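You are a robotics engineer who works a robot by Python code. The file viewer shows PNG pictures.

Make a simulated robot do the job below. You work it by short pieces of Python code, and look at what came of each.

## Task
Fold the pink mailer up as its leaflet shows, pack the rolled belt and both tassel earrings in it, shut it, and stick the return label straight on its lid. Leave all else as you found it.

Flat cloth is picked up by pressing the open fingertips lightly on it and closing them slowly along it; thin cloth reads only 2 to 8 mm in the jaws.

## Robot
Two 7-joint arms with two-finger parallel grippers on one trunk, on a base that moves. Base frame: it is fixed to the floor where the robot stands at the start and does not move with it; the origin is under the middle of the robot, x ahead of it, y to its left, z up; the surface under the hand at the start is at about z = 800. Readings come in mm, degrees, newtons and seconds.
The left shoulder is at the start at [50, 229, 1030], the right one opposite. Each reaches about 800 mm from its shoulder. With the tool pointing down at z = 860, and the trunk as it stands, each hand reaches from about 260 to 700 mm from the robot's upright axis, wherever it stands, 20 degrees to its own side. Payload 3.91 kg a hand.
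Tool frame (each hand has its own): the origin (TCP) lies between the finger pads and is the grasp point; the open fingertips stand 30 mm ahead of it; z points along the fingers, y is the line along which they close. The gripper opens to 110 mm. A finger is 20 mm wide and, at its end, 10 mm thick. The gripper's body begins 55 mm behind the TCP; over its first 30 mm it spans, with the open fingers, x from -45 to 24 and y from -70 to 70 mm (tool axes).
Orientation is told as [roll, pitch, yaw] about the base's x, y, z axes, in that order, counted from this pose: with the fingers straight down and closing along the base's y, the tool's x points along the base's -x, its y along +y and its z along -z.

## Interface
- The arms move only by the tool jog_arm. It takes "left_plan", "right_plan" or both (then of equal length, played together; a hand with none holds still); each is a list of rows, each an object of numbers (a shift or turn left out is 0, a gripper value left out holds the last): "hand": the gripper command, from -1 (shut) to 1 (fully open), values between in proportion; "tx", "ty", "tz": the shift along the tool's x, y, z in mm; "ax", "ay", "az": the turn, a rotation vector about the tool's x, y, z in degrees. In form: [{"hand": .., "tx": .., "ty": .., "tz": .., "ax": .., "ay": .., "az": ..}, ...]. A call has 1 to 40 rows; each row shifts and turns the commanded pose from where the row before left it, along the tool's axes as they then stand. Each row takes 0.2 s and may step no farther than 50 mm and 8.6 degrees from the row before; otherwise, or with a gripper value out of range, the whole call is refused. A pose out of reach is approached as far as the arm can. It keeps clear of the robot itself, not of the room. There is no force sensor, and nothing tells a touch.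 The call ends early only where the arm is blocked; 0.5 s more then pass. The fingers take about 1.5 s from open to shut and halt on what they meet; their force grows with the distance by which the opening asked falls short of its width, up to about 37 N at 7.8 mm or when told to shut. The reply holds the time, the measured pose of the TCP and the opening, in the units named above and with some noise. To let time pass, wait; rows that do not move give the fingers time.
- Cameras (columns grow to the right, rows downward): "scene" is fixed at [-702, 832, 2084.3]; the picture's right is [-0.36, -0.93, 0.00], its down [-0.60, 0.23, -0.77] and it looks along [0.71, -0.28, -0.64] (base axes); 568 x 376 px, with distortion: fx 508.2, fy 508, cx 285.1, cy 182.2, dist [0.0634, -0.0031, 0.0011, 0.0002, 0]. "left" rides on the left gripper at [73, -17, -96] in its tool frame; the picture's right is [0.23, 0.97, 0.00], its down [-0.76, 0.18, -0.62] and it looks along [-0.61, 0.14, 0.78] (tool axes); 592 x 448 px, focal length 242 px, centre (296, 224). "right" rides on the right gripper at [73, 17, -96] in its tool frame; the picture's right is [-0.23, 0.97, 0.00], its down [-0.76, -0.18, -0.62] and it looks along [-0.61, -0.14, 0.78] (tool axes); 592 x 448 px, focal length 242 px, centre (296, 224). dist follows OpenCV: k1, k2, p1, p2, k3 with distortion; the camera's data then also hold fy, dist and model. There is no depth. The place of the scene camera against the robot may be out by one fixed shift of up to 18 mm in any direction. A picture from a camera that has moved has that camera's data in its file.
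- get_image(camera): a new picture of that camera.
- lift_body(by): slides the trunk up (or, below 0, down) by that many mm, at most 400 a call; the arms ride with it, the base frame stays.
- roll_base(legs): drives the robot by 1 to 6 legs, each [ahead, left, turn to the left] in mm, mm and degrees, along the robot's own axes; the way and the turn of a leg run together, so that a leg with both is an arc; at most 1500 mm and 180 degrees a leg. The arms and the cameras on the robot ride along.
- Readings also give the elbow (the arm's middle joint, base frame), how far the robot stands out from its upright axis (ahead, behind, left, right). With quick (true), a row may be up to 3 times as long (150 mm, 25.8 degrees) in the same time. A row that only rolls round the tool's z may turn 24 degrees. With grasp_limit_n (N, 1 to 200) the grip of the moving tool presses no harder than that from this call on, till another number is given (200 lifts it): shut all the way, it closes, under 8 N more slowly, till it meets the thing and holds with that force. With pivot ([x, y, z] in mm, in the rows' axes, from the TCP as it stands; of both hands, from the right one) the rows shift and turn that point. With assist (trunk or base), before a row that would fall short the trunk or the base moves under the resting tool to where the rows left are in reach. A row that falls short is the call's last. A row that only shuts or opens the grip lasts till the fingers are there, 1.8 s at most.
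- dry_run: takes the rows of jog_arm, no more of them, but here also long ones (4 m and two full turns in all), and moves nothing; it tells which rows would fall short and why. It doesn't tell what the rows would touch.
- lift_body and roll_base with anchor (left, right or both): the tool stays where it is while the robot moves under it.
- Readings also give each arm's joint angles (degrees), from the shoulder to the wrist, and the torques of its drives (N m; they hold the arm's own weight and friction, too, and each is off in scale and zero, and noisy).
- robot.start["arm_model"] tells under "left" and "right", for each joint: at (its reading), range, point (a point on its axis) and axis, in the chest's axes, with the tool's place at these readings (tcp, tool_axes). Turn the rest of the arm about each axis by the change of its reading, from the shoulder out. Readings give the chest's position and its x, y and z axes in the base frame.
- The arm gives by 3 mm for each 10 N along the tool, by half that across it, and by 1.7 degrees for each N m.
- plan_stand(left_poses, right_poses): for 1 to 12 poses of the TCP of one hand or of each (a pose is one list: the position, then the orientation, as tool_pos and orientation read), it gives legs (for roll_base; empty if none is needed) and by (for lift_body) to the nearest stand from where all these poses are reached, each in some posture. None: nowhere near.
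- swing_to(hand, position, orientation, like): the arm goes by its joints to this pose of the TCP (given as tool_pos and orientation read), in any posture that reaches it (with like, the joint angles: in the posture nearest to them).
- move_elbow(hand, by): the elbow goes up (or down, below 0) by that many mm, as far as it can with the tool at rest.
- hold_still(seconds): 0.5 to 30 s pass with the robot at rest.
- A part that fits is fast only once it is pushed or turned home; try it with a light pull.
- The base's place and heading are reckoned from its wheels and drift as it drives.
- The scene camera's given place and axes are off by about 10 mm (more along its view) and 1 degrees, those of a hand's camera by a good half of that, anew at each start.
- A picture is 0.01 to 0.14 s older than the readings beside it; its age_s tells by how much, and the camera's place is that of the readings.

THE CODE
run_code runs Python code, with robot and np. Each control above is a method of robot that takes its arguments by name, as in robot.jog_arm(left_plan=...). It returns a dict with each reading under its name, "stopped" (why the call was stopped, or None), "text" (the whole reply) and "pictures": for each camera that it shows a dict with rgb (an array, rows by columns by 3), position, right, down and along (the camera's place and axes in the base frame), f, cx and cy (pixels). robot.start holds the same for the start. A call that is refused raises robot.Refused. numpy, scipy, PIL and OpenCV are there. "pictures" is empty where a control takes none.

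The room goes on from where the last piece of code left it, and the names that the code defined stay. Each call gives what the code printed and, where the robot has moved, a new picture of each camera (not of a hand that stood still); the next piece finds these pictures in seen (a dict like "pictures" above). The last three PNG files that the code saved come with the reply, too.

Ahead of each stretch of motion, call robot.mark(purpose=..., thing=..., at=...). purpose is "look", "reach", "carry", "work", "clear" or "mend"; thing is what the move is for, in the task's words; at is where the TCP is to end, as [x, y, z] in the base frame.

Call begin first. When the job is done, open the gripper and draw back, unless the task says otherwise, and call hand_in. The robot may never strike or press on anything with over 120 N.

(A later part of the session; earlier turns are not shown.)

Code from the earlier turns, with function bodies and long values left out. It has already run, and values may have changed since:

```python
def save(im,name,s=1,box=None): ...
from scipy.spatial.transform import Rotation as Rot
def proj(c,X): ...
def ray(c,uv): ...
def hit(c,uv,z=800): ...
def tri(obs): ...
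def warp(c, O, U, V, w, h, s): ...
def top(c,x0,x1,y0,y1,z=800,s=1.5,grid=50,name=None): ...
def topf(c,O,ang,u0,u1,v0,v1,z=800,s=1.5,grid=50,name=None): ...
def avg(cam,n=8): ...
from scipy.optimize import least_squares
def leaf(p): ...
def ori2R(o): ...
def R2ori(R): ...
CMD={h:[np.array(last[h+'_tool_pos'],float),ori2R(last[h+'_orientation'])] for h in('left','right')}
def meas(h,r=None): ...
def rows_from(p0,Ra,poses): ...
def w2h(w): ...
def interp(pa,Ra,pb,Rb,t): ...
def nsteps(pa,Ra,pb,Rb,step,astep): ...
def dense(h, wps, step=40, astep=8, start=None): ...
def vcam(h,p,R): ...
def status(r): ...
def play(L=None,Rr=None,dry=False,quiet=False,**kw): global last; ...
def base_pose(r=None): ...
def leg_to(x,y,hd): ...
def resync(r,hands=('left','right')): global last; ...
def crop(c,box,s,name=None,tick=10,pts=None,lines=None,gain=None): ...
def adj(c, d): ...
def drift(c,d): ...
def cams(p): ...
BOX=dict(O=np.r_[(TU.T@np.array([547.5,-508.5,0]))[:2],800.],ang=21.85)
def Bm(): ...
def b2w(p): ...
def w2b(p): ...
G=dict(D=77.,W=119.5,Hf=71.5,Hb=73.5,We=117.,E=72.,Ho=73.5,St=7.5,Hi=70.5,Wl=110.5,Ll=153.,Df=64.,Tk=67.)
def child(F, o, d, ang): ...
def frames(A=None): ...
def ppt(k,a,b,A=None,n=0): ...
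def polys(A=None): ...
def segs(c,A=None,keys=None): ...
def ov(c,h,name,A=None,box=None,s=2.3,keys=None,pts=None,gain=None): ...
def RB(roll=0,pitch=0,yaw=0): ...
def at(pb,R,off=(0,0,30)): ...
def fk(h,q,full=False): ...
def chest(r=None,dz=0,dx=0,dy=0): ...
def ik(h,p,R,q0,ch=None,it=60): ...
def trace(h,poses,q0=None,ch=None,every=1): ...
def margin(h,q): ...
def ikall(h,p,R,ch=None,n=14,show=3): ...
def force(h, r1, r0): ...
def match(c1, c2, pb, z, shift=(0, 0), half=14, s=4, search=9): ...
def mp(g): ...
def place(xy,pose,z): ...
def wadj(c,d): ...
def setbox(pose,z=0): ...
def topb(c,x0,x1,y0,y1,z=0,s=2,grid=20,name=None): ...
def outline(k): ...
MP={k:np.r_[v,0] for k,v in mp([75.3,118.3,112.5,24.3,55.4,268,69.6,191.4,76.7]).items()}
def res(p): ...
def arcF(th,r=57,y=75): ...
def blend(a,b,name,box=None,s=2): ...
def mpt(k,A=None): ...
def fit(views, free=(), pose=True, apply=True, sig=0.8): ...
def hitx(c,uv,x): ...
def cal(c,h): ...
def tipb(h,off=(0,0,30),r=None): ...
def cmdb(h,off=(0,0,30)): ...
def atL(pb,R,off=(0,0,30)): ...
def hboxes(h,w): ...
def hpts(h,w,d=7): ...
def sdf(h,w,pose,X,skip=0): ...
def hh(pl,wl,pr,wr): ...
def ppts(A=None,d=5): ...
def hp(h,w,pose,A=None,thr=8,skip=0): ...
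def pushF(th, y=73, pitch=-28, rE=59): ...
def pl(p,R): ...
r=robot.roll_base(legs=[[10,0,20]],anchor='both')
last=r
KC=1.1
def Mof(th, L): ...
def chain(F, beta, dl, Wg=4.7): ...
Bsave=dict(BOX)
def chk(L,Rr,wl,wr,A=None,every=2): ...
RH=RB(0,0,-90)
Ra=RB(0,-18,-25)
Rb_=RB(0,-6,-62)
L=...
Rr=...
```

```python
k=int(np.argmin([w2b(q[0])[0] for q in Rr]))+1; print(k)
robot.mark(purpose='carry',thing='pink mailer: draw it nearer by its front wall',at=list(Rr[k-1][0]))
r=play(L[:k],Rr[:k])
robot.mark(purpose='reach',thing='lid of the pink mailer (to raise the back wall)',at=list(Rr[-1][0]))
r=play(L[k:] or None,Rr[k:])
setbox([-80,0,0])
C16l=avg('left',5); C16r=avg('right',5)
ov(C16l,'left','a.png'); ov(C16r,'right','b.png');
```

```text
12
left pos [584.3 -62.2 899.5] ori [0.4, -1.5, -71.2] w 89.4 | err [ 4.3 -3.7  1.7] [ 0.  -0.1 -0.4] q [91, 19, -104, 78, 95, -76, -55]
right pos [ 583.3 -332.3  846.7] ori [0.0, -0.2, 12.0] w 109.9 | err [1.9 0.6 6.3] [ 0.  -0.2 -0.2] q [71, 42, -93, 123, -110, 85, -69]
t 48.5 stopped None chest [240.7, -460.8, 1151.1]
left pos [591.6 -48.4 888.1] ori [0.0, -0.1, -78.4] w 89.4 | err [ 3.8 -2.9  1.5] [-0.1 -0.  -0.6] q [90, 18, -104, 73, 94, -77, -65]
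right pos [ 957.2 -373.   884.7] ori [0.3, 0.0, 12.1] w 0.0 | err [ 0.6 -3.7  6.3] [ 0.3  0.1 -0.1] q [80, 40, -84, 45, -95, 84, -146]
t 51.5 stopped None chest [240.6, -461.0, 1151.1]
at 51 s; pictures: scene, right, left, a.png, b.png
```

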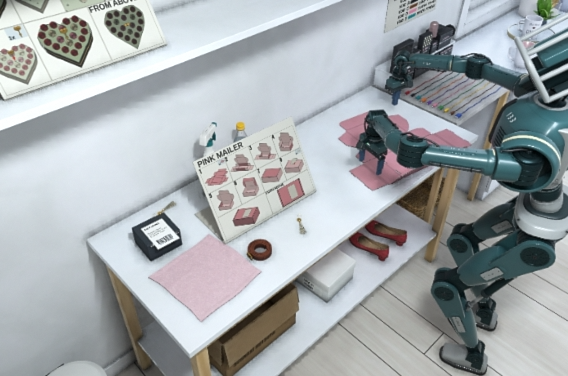

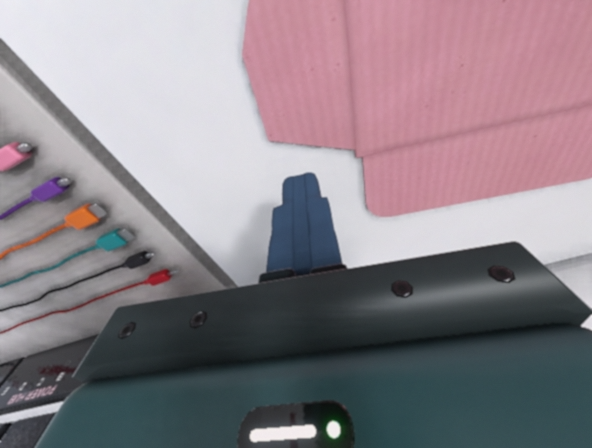

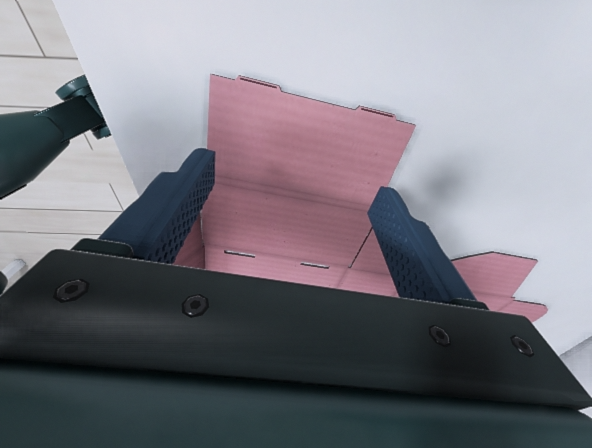

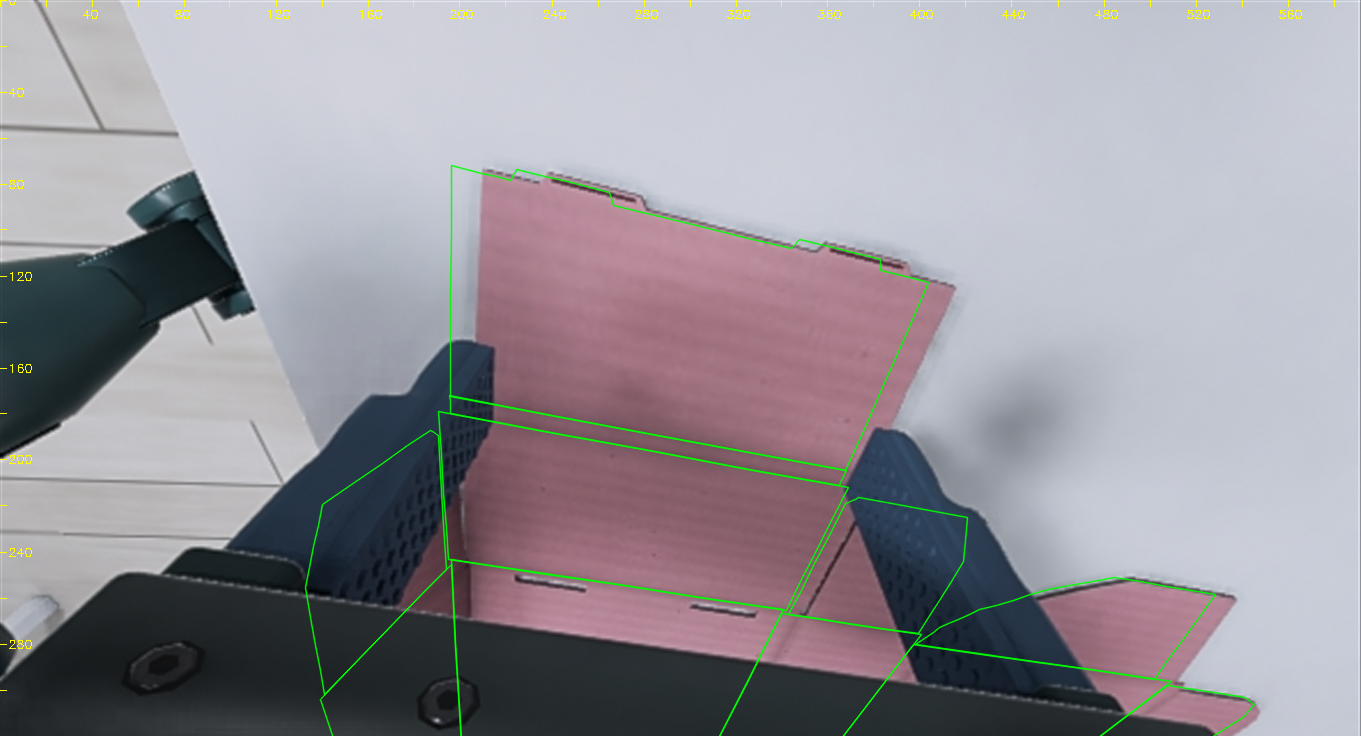

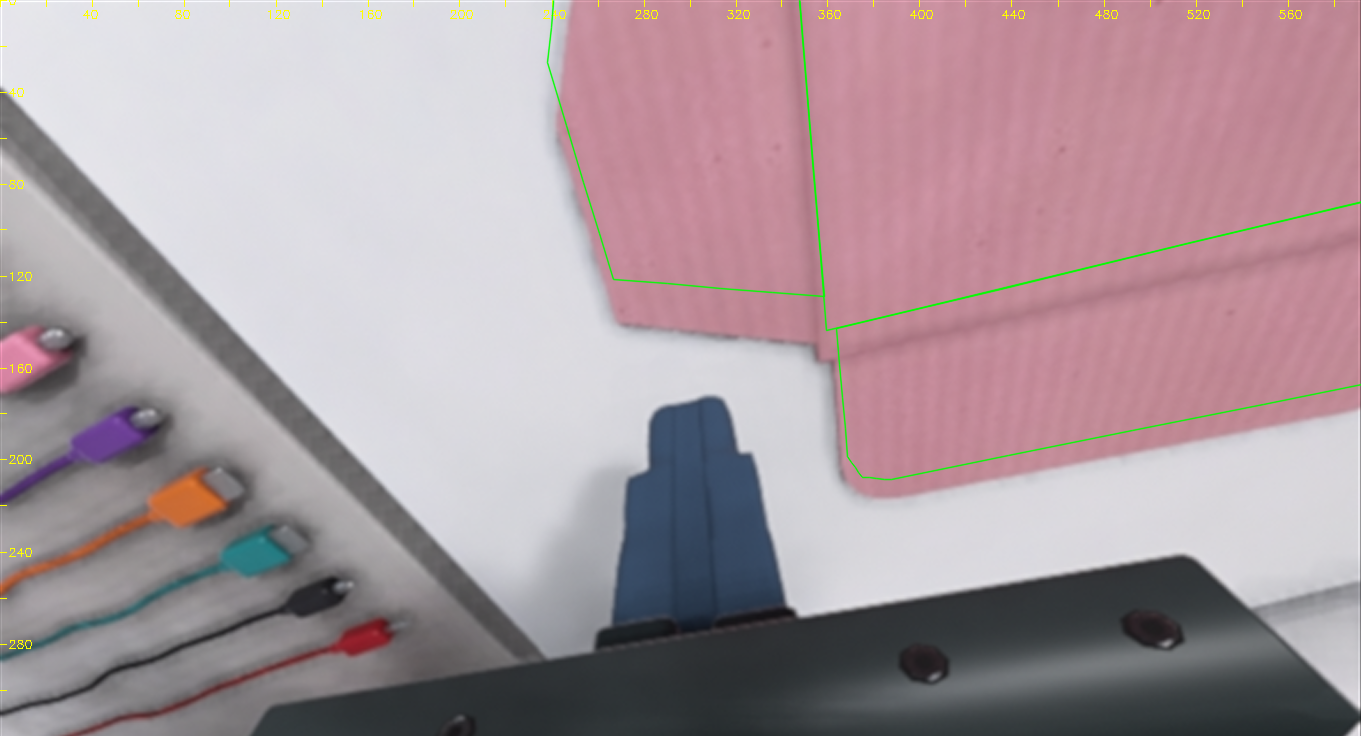

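```python
CMD['right'][0]=CMD['right'][0]+np.array([1.0,-2.2,6.3]); CMD['left'][0]=CMD['left'][0]+np.array([4.0,-3.2,1.5]); CMD['left'][1]=Rot.from_euler('z',-0.5,degrees=True).as_matrix()@CMD['left'][1]
MP['dL2']=np.array([265,170.5,0]); MP['dR2']=np.array([265,-170.5,0])
fit([(C16l,'left',{'liF':(210,74.3),'liB':(415.2,125.2),'sLF1':(224,251.3),'sLB2':(328.3,267),'dL1':(492.6,251.3),'dL2':(537.8,260)}),
     (C16r,'right',{'dR1':(242.2,58.7),'dR2':(268.7,140.9)})])
topb(cal(C16r,'right'),190,380,-220,20,0,5,10,'a.png'); ov(C16l,'left','b.png')
print(tipb('right'),cmdb('right'),tipb('left'),cmdb('left'))
trace('right',[(at([290,-150,-2],RB()),RB())])
```

```text
pose [11.3 -1.1  0. ] +- [4.  1.7 0.1] {} cam [[2.7, -1.8, -0.6], [-2.8, 1.8, 0.1]]
res [ 3.  -1.2 -0.6 -0.3  0.5  0.3 -0.5  1.1  0.4  0.8 -0.1 -0.   0.7 -2.  -0.7 -3.1  1.2  0.1  0.2 -1.5  0.2  0.8  0.2 -0.   0. ]
[ 280.38468868 -152.6281231    51.31482074] [ 281.12785706 -151.42640739   51.3       ] [ -7.9602965  239.47155081  56.5144552 ] [ -7.88101529 239.16185986  56.5       ]
0 [  75   33  -85   32  -94   78 -152] err 0.0 elbow [  21. -268.  281.]
at 51 s; pictures: a.png, b.png
```

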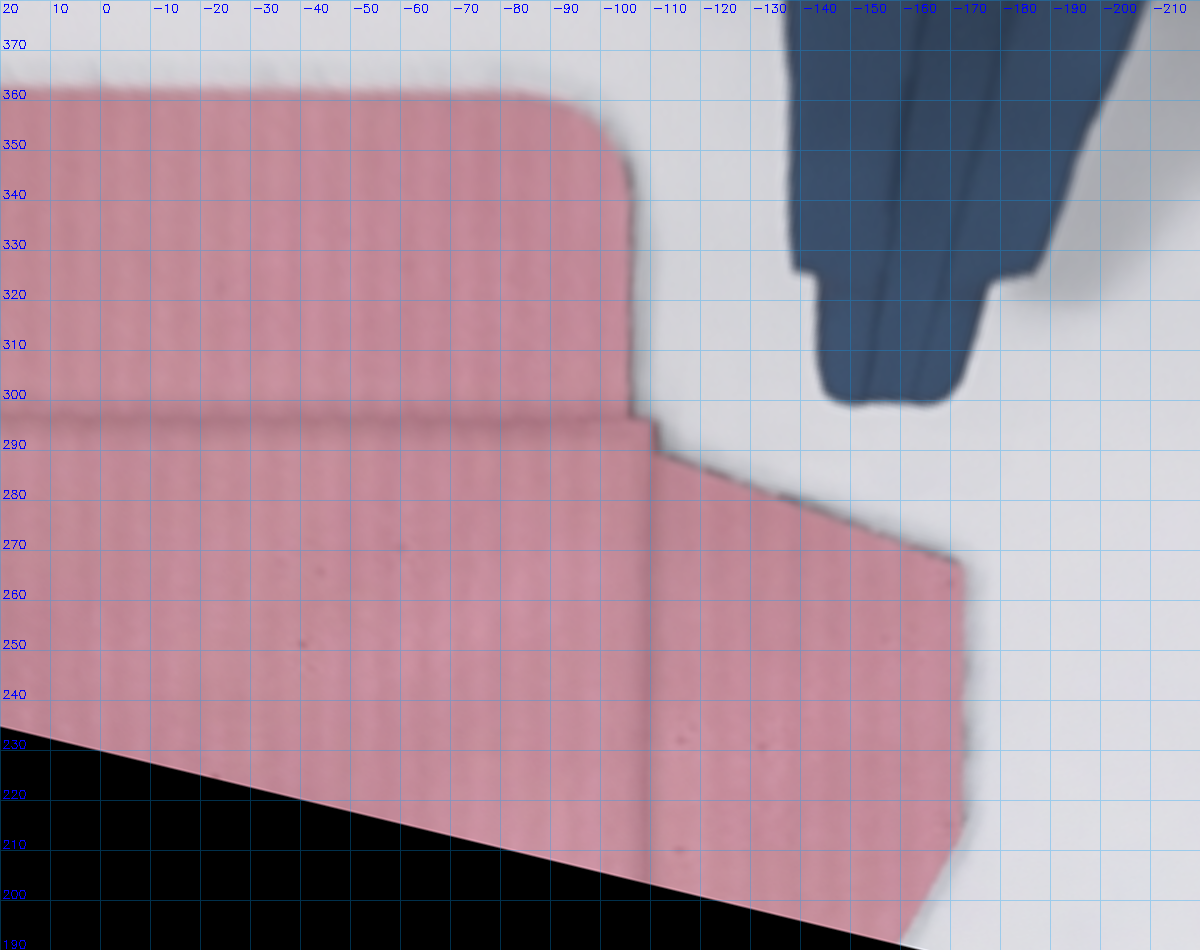

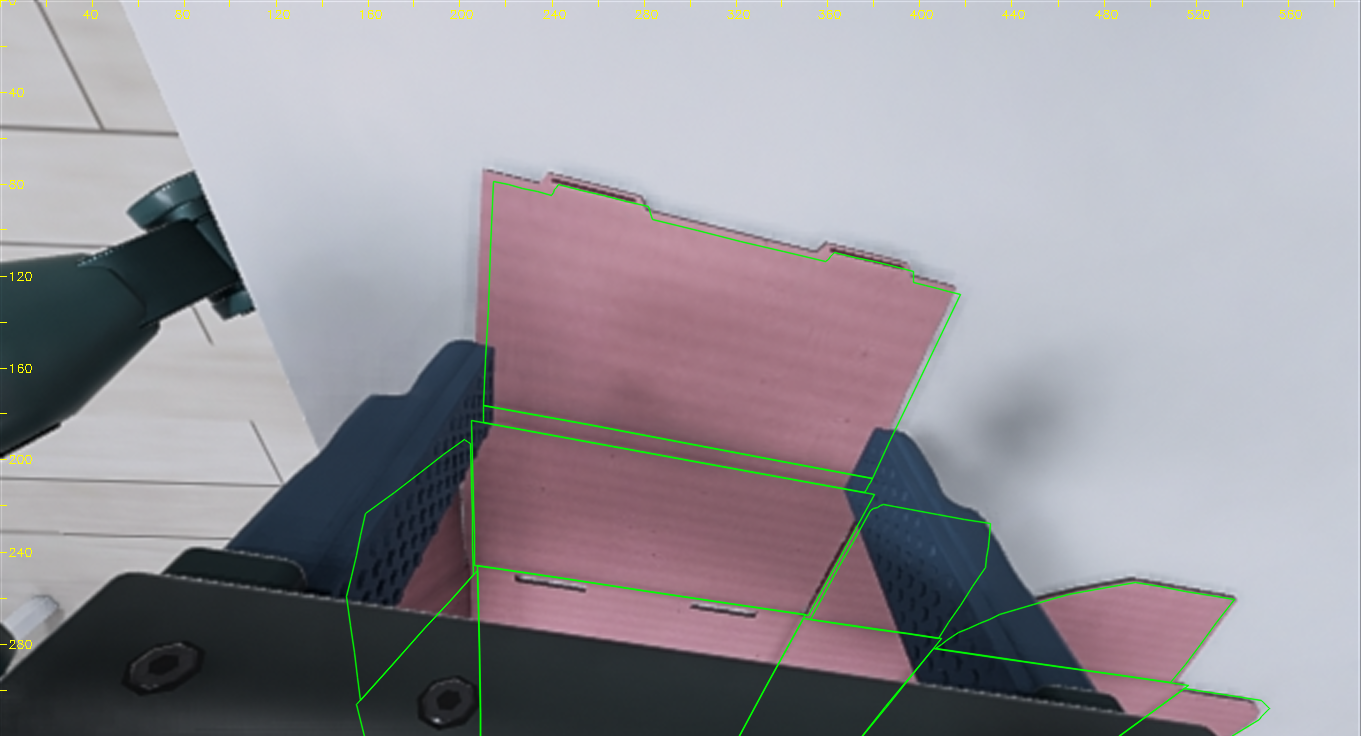

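```python
robot.mark(purpose='reach',thing='pink mailer: hold it and catch the lid by its edge',at=list(at([294,-150,-3],RB())))
ra=last
L=dense('left',[(atL([-3,240,10],RH),RH,None,25),(atL([-3,240,-10],RH),RH,None,7)])
Rr=dense('right',[(at([294,-150,22],RB()),RB(),None,18),(at([294,-150,5],RB()),RB(),None,10),(at([294,-150,-4],RB()),RB(),None,4.5)])
r=play(L,Rr); rb=r
print(tipb('right'),tipb('left'),force('right',rb,ra),force('left',rb,ra))
C17r=avg('right',5); C17l=avg('left',3)
topb(cal(C17r,'right'),240,340,-200,-80,0,9,10,'a.png');
```

```text
left pos [595.1 -46.2 833.9] ori [0.2, 0.0, -77.7] w 89.4 | err [-1.2  0.7 12.3] [ 0.  -0.2  0.1] q [84, 15, -105, 67, 91, -72, -67]
right pos [ 969.6 -365.7  831.6] ori [0.4, -0.2, 12.2] w 0.0 | err [-0.3  1.7  2.2] [ 0.4 -0.1 -0.1] q [75, 31, -84, 26, -94, 78, -155]
t 53.8 stopped None chest [239.2, -463.0, 1150.9]
[ 294.15617651 -148.07439139   -1.78467664] [ -3.96774333 240.93090251   2.31459228] (array([-0.4, -1.2,  1.5]), array([ 0.86,  0.57, -1.32, -0.21,  0.03,  0.1 ,  0.03])) (array([  3.5,   1. , -21. ]), array([-8.75,  0.19, -5.78, -0.52, -0.42,  0.72, -0.02]))
at 54 s; pictures: scene, right, left, a.png
```

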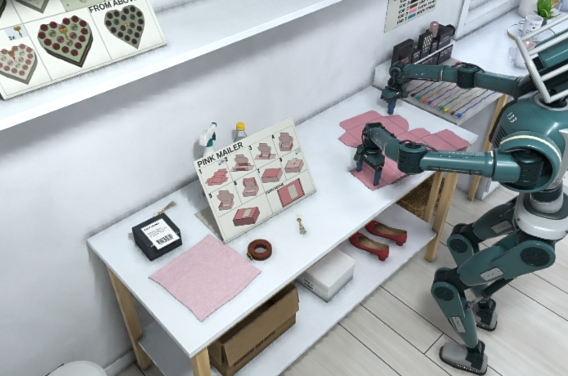

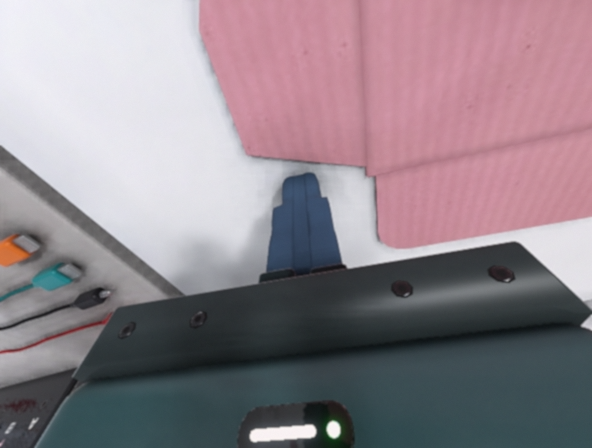

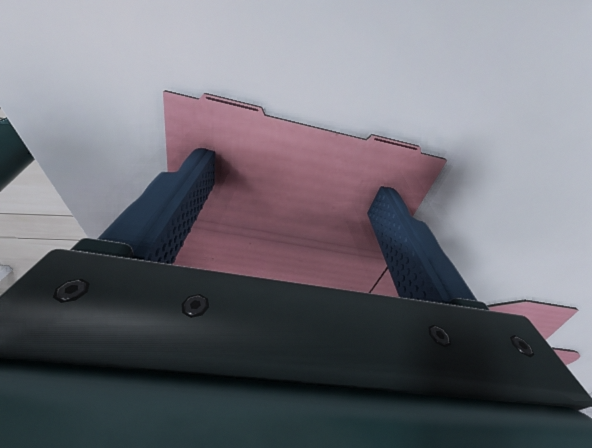

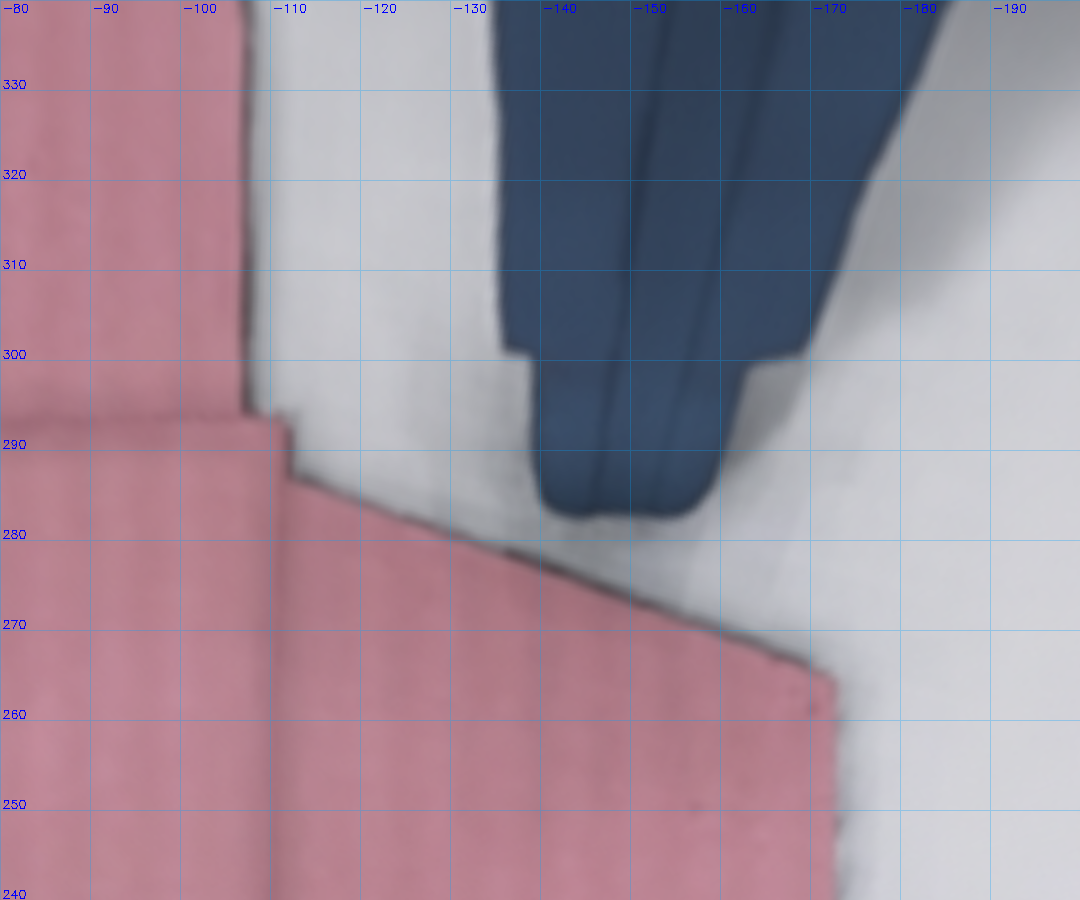

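```python
robot.mark(purpose='work',thing='back wall of the pink mailer: raise it by the lid',at=list(at([281,-150,28],RB())))
r=play(None,dense('right',[(at([289,-150,-5],RB()),RB(),None,5),(at([284.6,-150,-4.5],RB()),RB(),None,2.3)])); rc=r
print(tipb('right'),force('right',rc,rb),force('left',rc,rb))
C18r=avg('right',3); C18l=avg('left',3)
topb(cal(C18r,'right'),240,340,-200,-80,0,9,10,'a.png'); blend(C17l,C18l,'b.png')
```

```text
left pos [595.1 -46.2 833.9] ori [0.1, 0.0, -77.8] w 89.4 | err [-1.2  0.7 12.3] [ 0.  -0.1 -0. ] q [84, 15, -105, 67, 91, -72, -67]
right pos [ 961.9 -367.5  830.7] ori [0.3, -0.3, 12.0] w 0.0 | err [1.2 1.9 1.8] [ 0.4 -0.2 -0.3] q [75, 34, -84, 34, -95, 78, -151]
t 54.8 stopped None chest [239.4, -463.1, 1150.9]
[ 286.30242106 -148.2518407    -2.68476803] (array([-2.2,  0.2, -1.3]), array([-1.65, -0.26,  0.54,  0.47,  0.31,  0.34, -0.01])) (array([-1.1,  0. ,  1.2]), array([ 0.08,  0.65,  0.45,  0.64, -0.07,  0.2 ,  0.06]))
at 55 s; pictures: scene, right, a.png, b.png
```

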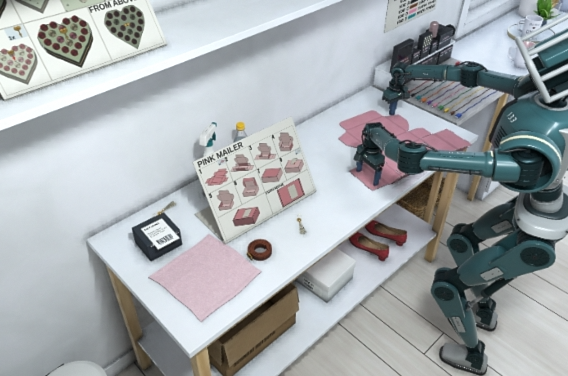

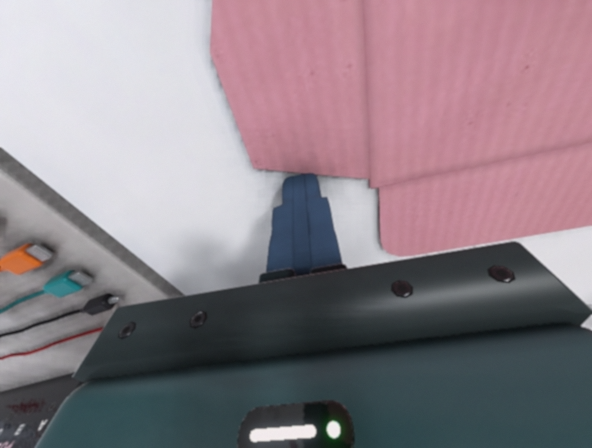

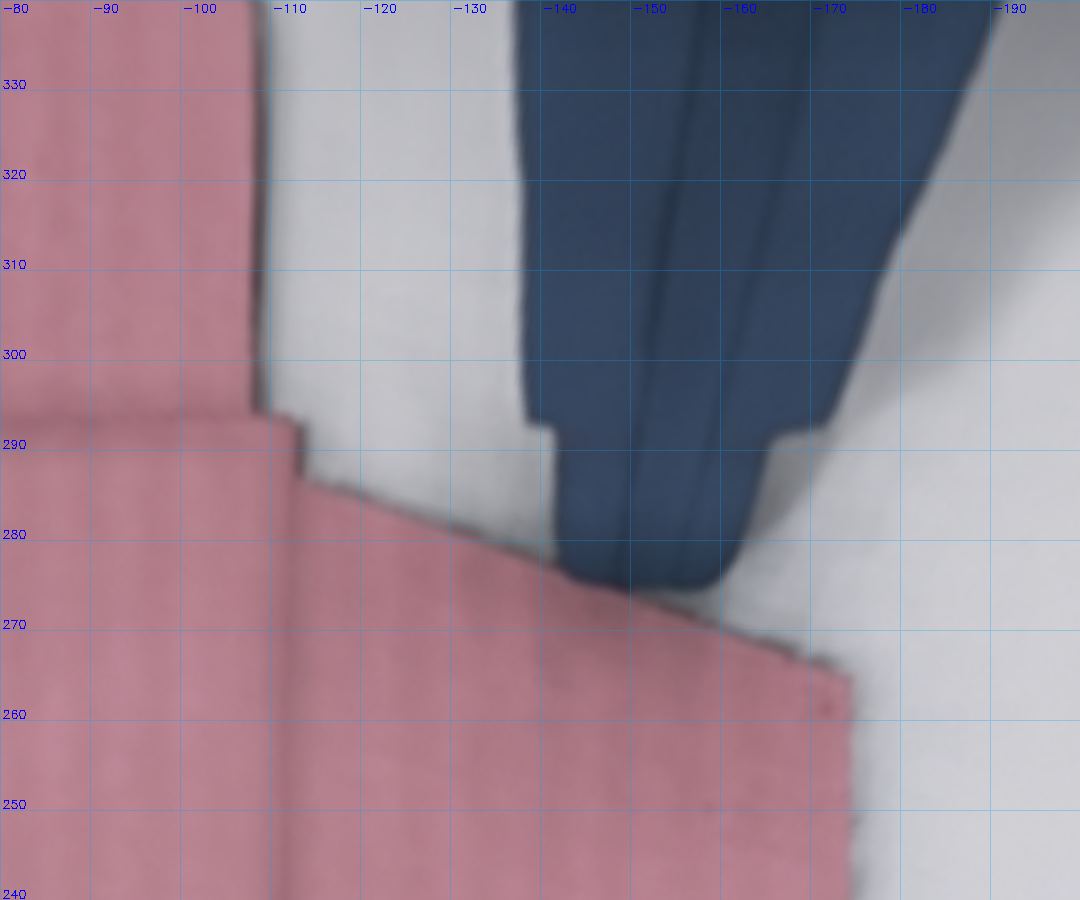

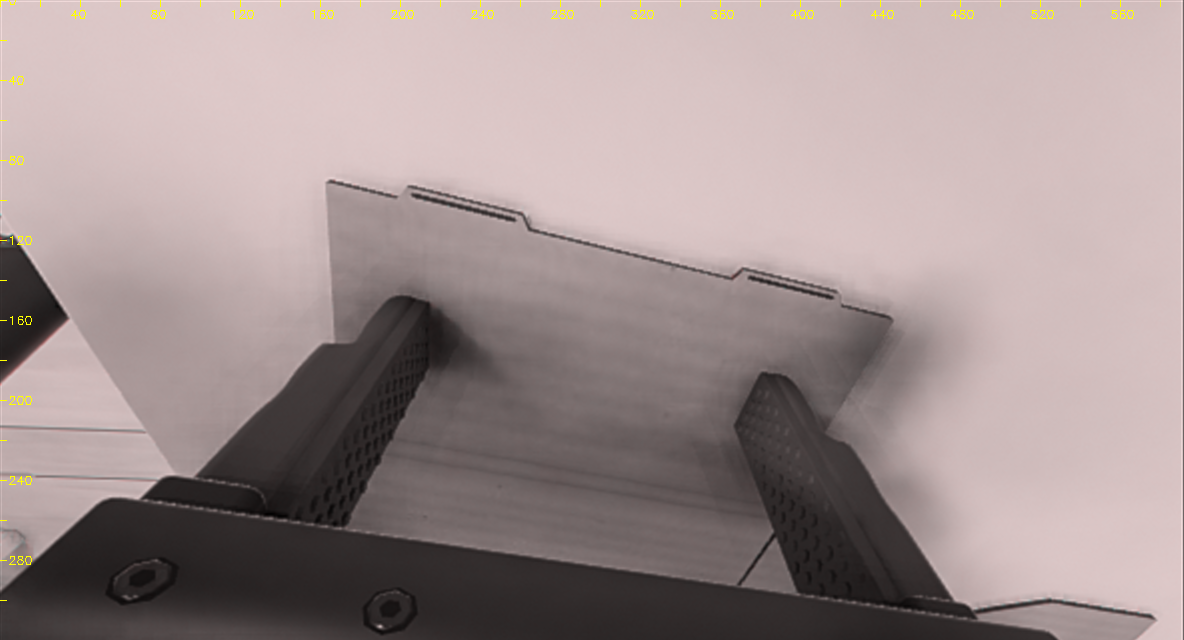

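```python
W=[(at([x,-150,z],RB()),RB(),None,20) for x,z in ((283,-3.5),(282.6,-1.5),(282.3,1),(282,5),(281.4,11),(280.3,19),(278.6,28))]
r=play(None,dense('right',W)); rd=r
print(tipb('right'),force('right',rd,rb),force('left',rd,rb))
C19r=avg('right',3); C19l=avg('left',3)
ov(C19r,'right','a.png',A=dict(b=5,lid=6)); blend(C17l,C19l,'b.png')
```

```text
left pos [595.  -46.2 833.8] ori [0.0, 0.0, -78.2] w 89.4 | err [-1.3  0.7 12.2] [ 0.   0.  -0.4] q [84, 15, -105, 67, 91, -72, -67]
right pos [ 957.  -370.3  864.1] ori [0.2, -0.4, 12.0] w 0.0 | err [2.1 0.4 2.7] [ 0.3 -0.3 -0.3] q [78, 39, -84, 43, -96, 81, -146]
t 56.7 stopped None chest [239.5, -463.2, 1150.9]
[ 280.97185431 -150.00049353   30.71532336] (array([-4.5,  2.5,  0.4]), array([-1.24, -1.68,  1.69,  1.69,  0.92,  0.43,  0.01])) (array([-0.5, -0.2,  1.3]), array([0.26, 0.37, 0.7 , 0.42, 0.08, 0.24, 0.24]))
at 57 s; pictures: scene, right, a.png, b.png
```

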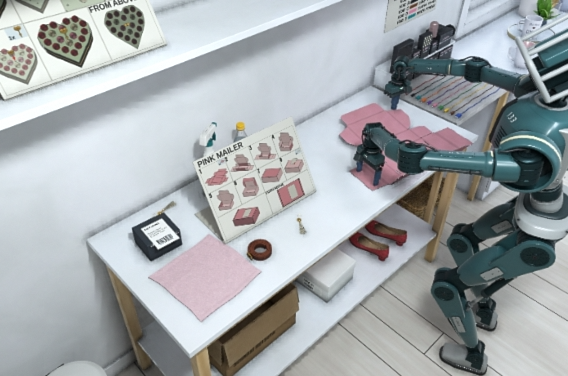

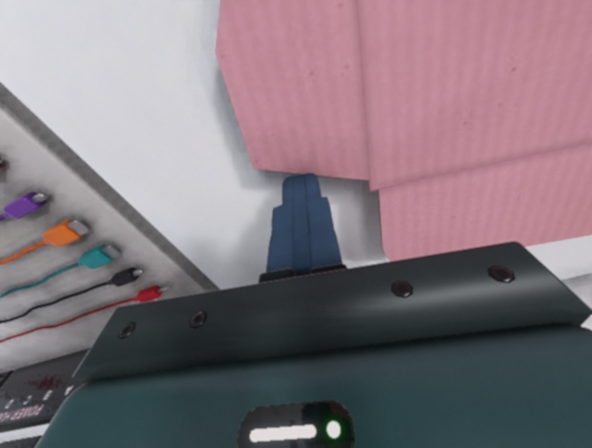

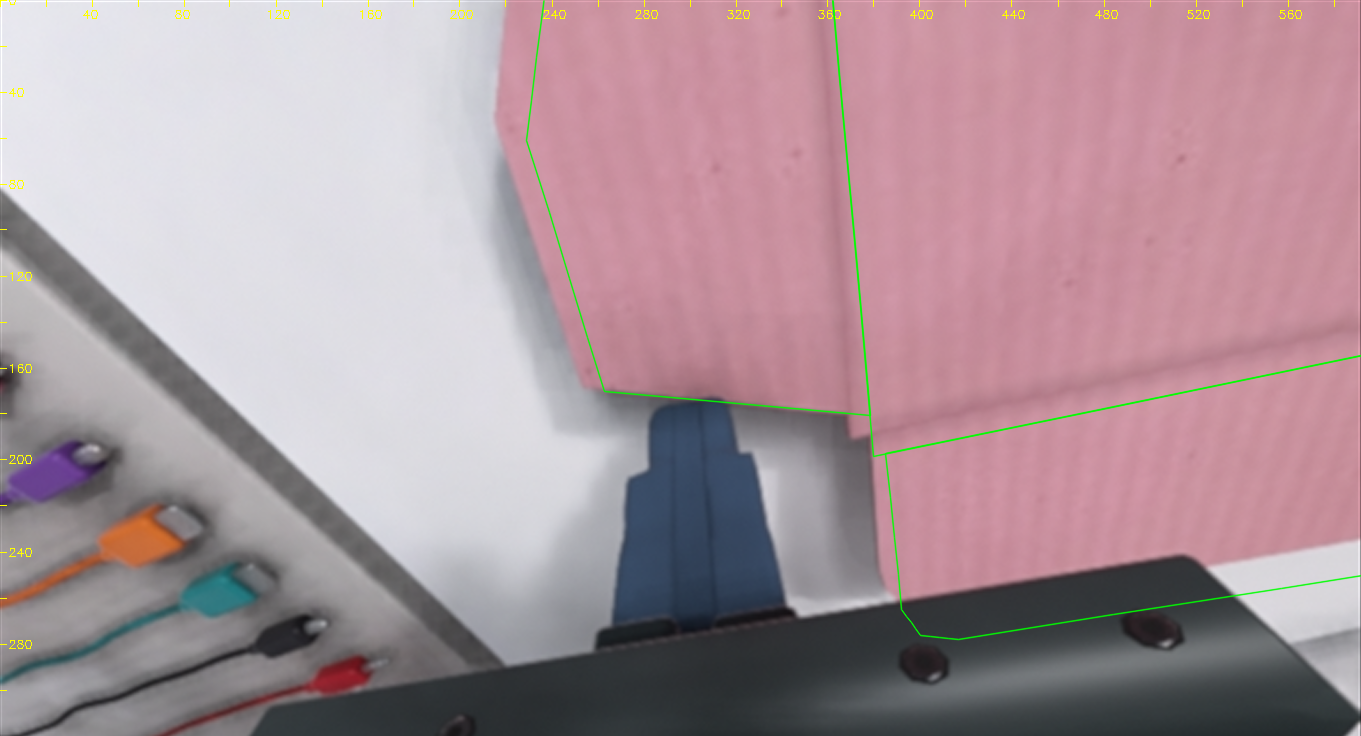

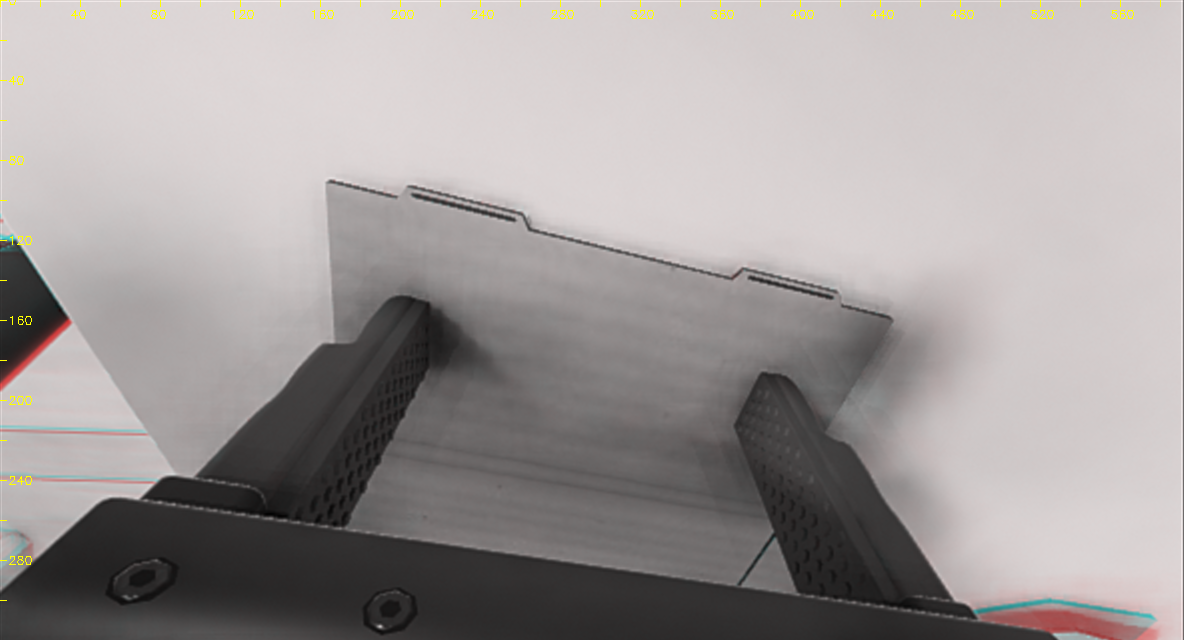

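```python
IC=(0,9,30)
def rp(x,z,roll=0,pitch=0,y=-141): R=RB(roll,pitch,0); return (at([x,y,z],R,IC),R,None,30)
W=[rp(275.6,40),rp(271.7,52),rp(266.3,64,2),rp(259.5,75,4),rp(251,86,6),rp(242,96,8),rp(229,108,10),rp(215,119,12),rp(198,130,14),rp(180,139,15)]
print([hp('right',0,w,A,thr=12,skip=4) for w,A in ((W[3],dict(b=14,lid=17)),(W[6],dict(b=24,lid=27)),(W[9],dict(b=36,lid=36)))])
r=play(None,dense('right',W)); re=r
print(tipb('right'),force('left',re,rb))
C20r=avg('right',3); C20l=avg('left',3); S4=avg('scene',4)
ov(C20r,'right','a.png',A=dict(b=36,lid=34)); ov(C20l,'left','b.png',A=dict(b=36,lid=34)); ov(S4,'scene','c.png',A=dict(b=36,lid=34),box=(320,40,490,200),s=6);
```

```text
[{}, {}, {}]
left pos [594.9 -46.1 833.8] ori [0.1, 0.1, -78.7] w 89.4 | err [-1.4  0.8 12.2] [ 0.1 -0.1 -0.9] q [84, 15, -105, 67, 91, -72, -68]
right pos [ 860.2 -398.3  970.2] ori [15.2, -0.2, 12.0] w 0.0 | err [0.1 0.6 1.2] [ 0.2 -0.2 -0.3] q [80, 65, -76, 88, -85, 83, -128]
t 59.1 stopped None chest [239.2, -463.1, 1150.9]
[ 180.36048277 -149.05316577  137.86409105] (array([-2.2, -0.5,  2.9]), array([0.45, 0.54, 0.78, 0.88, 0.29, 0.08, 0.62]))
at 59 s; pictures: scene, right, a.png, b.png, c.png
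```

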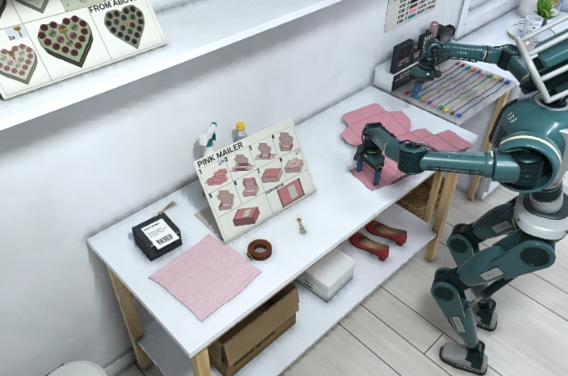

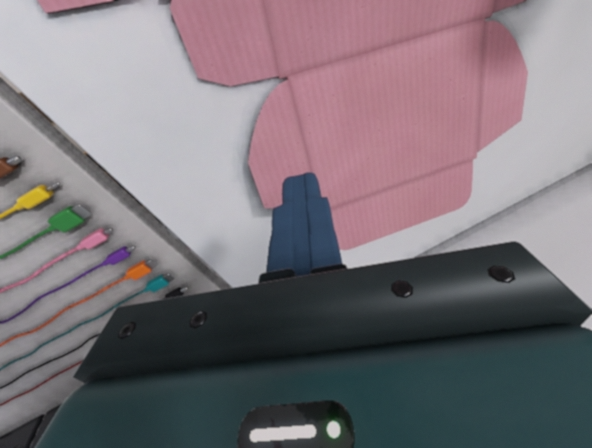

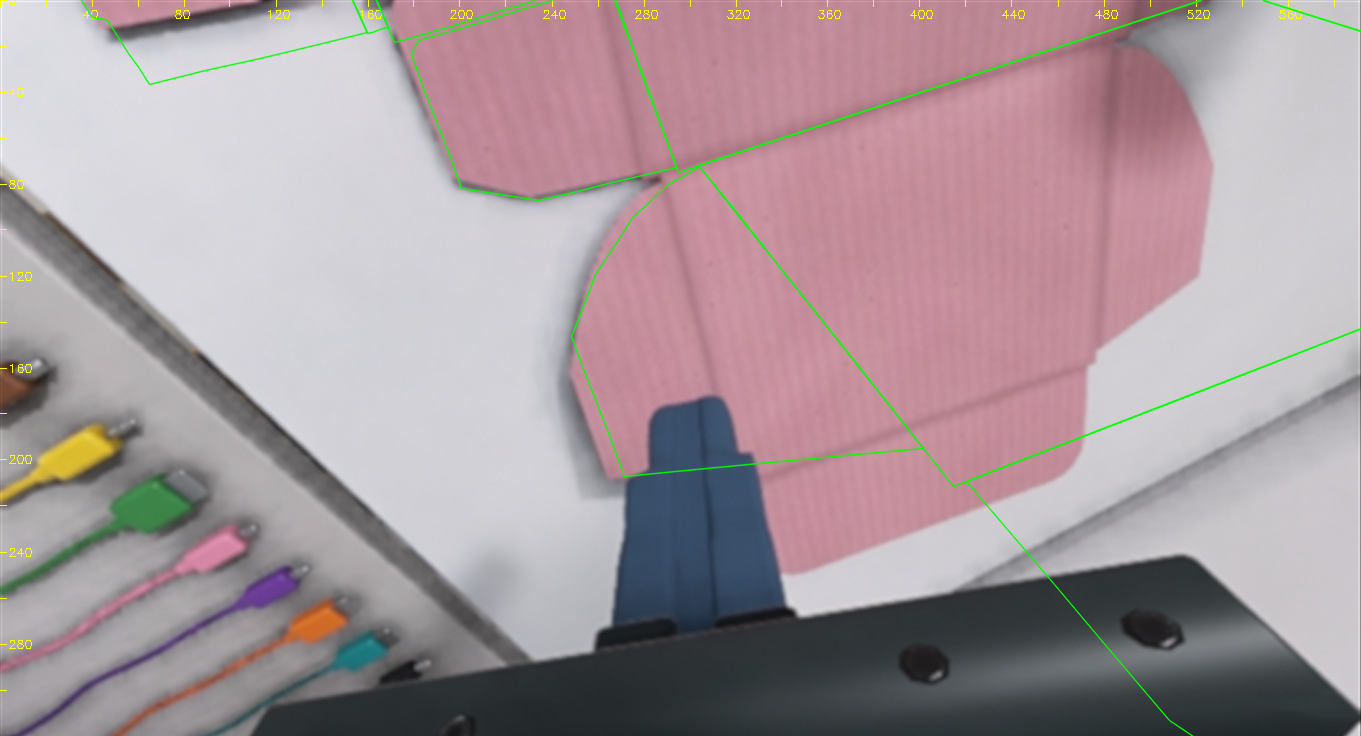

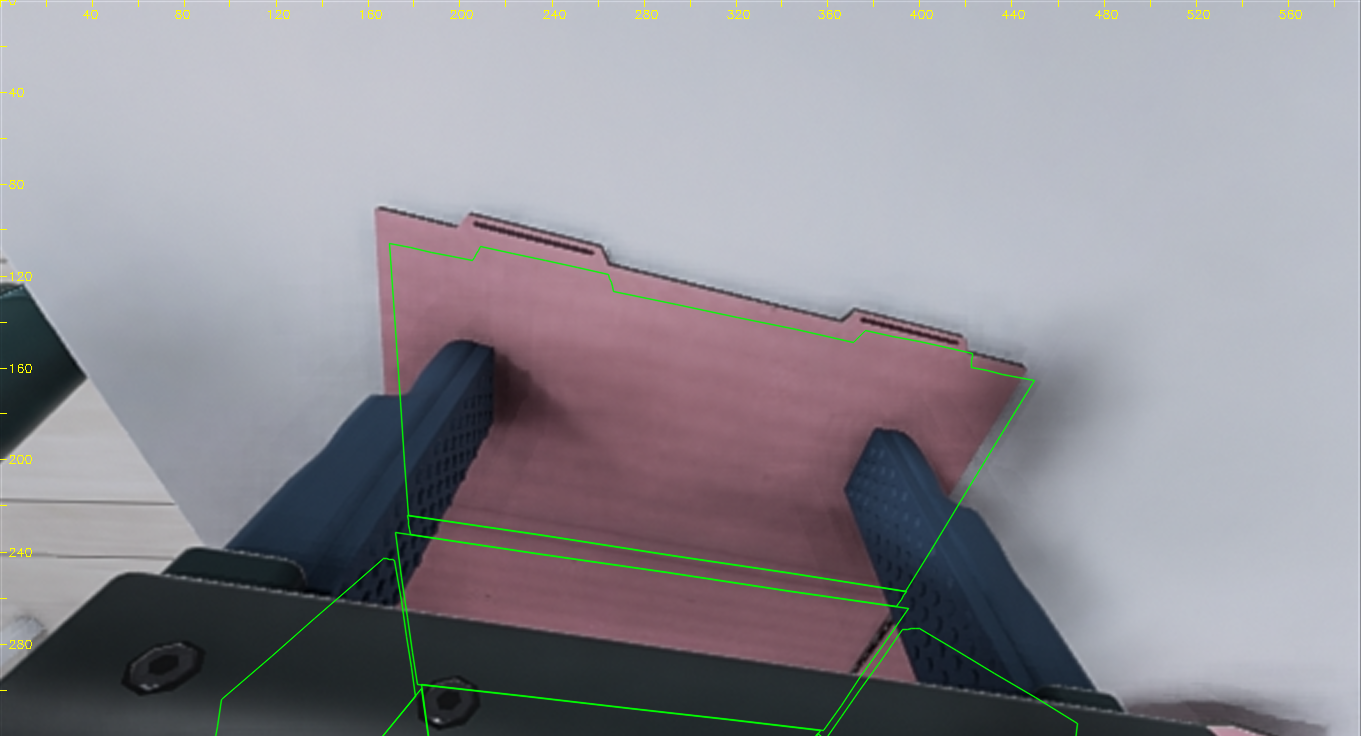

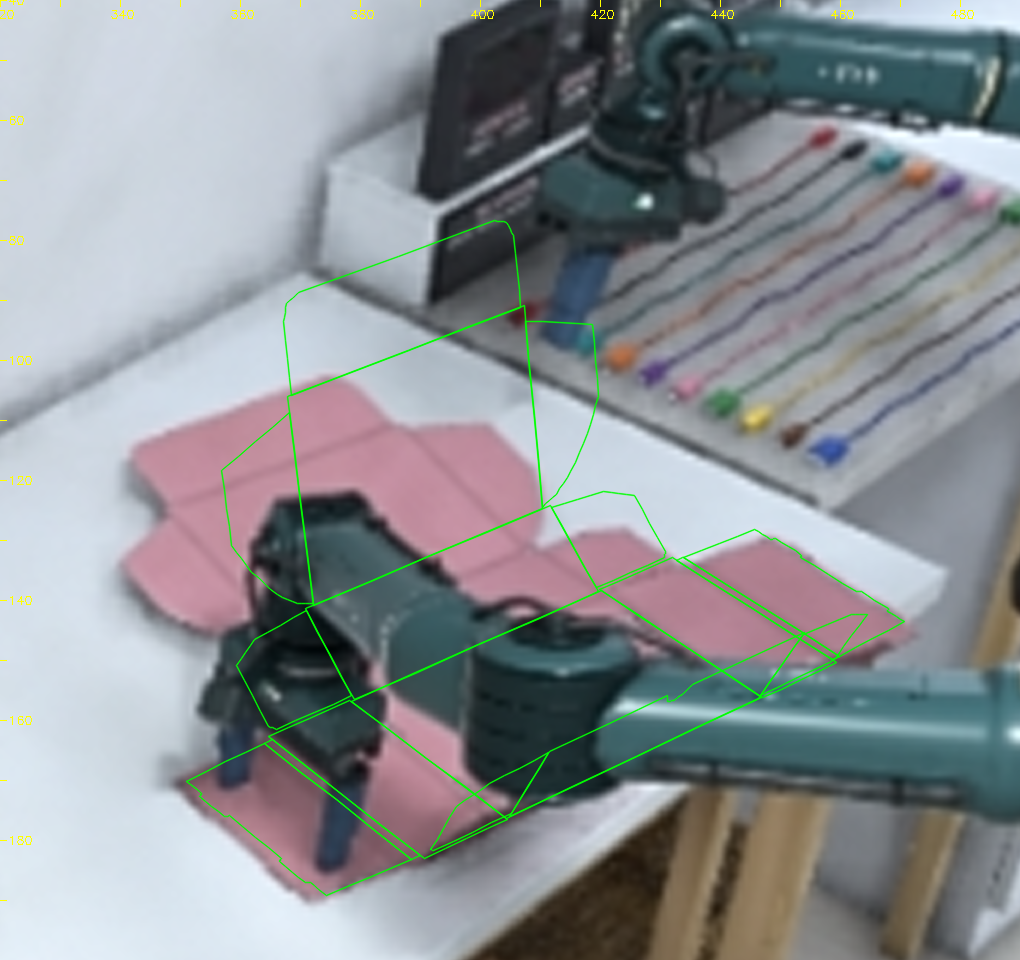

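```python
G['Ll']=147.5
MP['dR3']=np.array([287.3,-109.5,0]); MP['dL3']=np.array([287.3,109.5,0])
p_=fit([(C20l,'left',{'liF':(163.5,90.5),'liB':(446,160.5)}),
     (C20r,'right',{('dR',65,62.5):(247.5,163),('dR',118,62.5):(266,208.5),('dL',65,62.5):(527.5,72),('dL',118,62.5):(521.5,119.5),('dL',140,1.5):(477,152),('ebR',54.2,72):(199,79),('ebR',66,49):(233.5,86.5),'riB':(48,17)})],free=('b','lid'))
ov(C20r,'right','a.png'); topb(cal(C20r,'right'),190,380,-220,20,0,5,10,'b.png');
```

```text
pose [-7.2  1.8 -1.3] +- [1.8 1.8 0.1] {'b': '-0.4+-1.7', 'lid': '11.5+-2.8'} cam [[1.2, -1.9, 1.1], [-1.2, 1.9, -0.3]]
res [ 1.6 -1.6  1.1 -0.2  1.1  0.4 -0.4 -1.6  1.6 -0.3  2.8 -0.1 -0.2 -1.1  0.3  0.3 -0.6  0.2  1.  -0.5 -0.1  0.7 -5.5  0.5  0.6 -1.7 -0.1  0.  -0.1 -0.   0.2]
at 59 s; pictures: a.png, b.png
```

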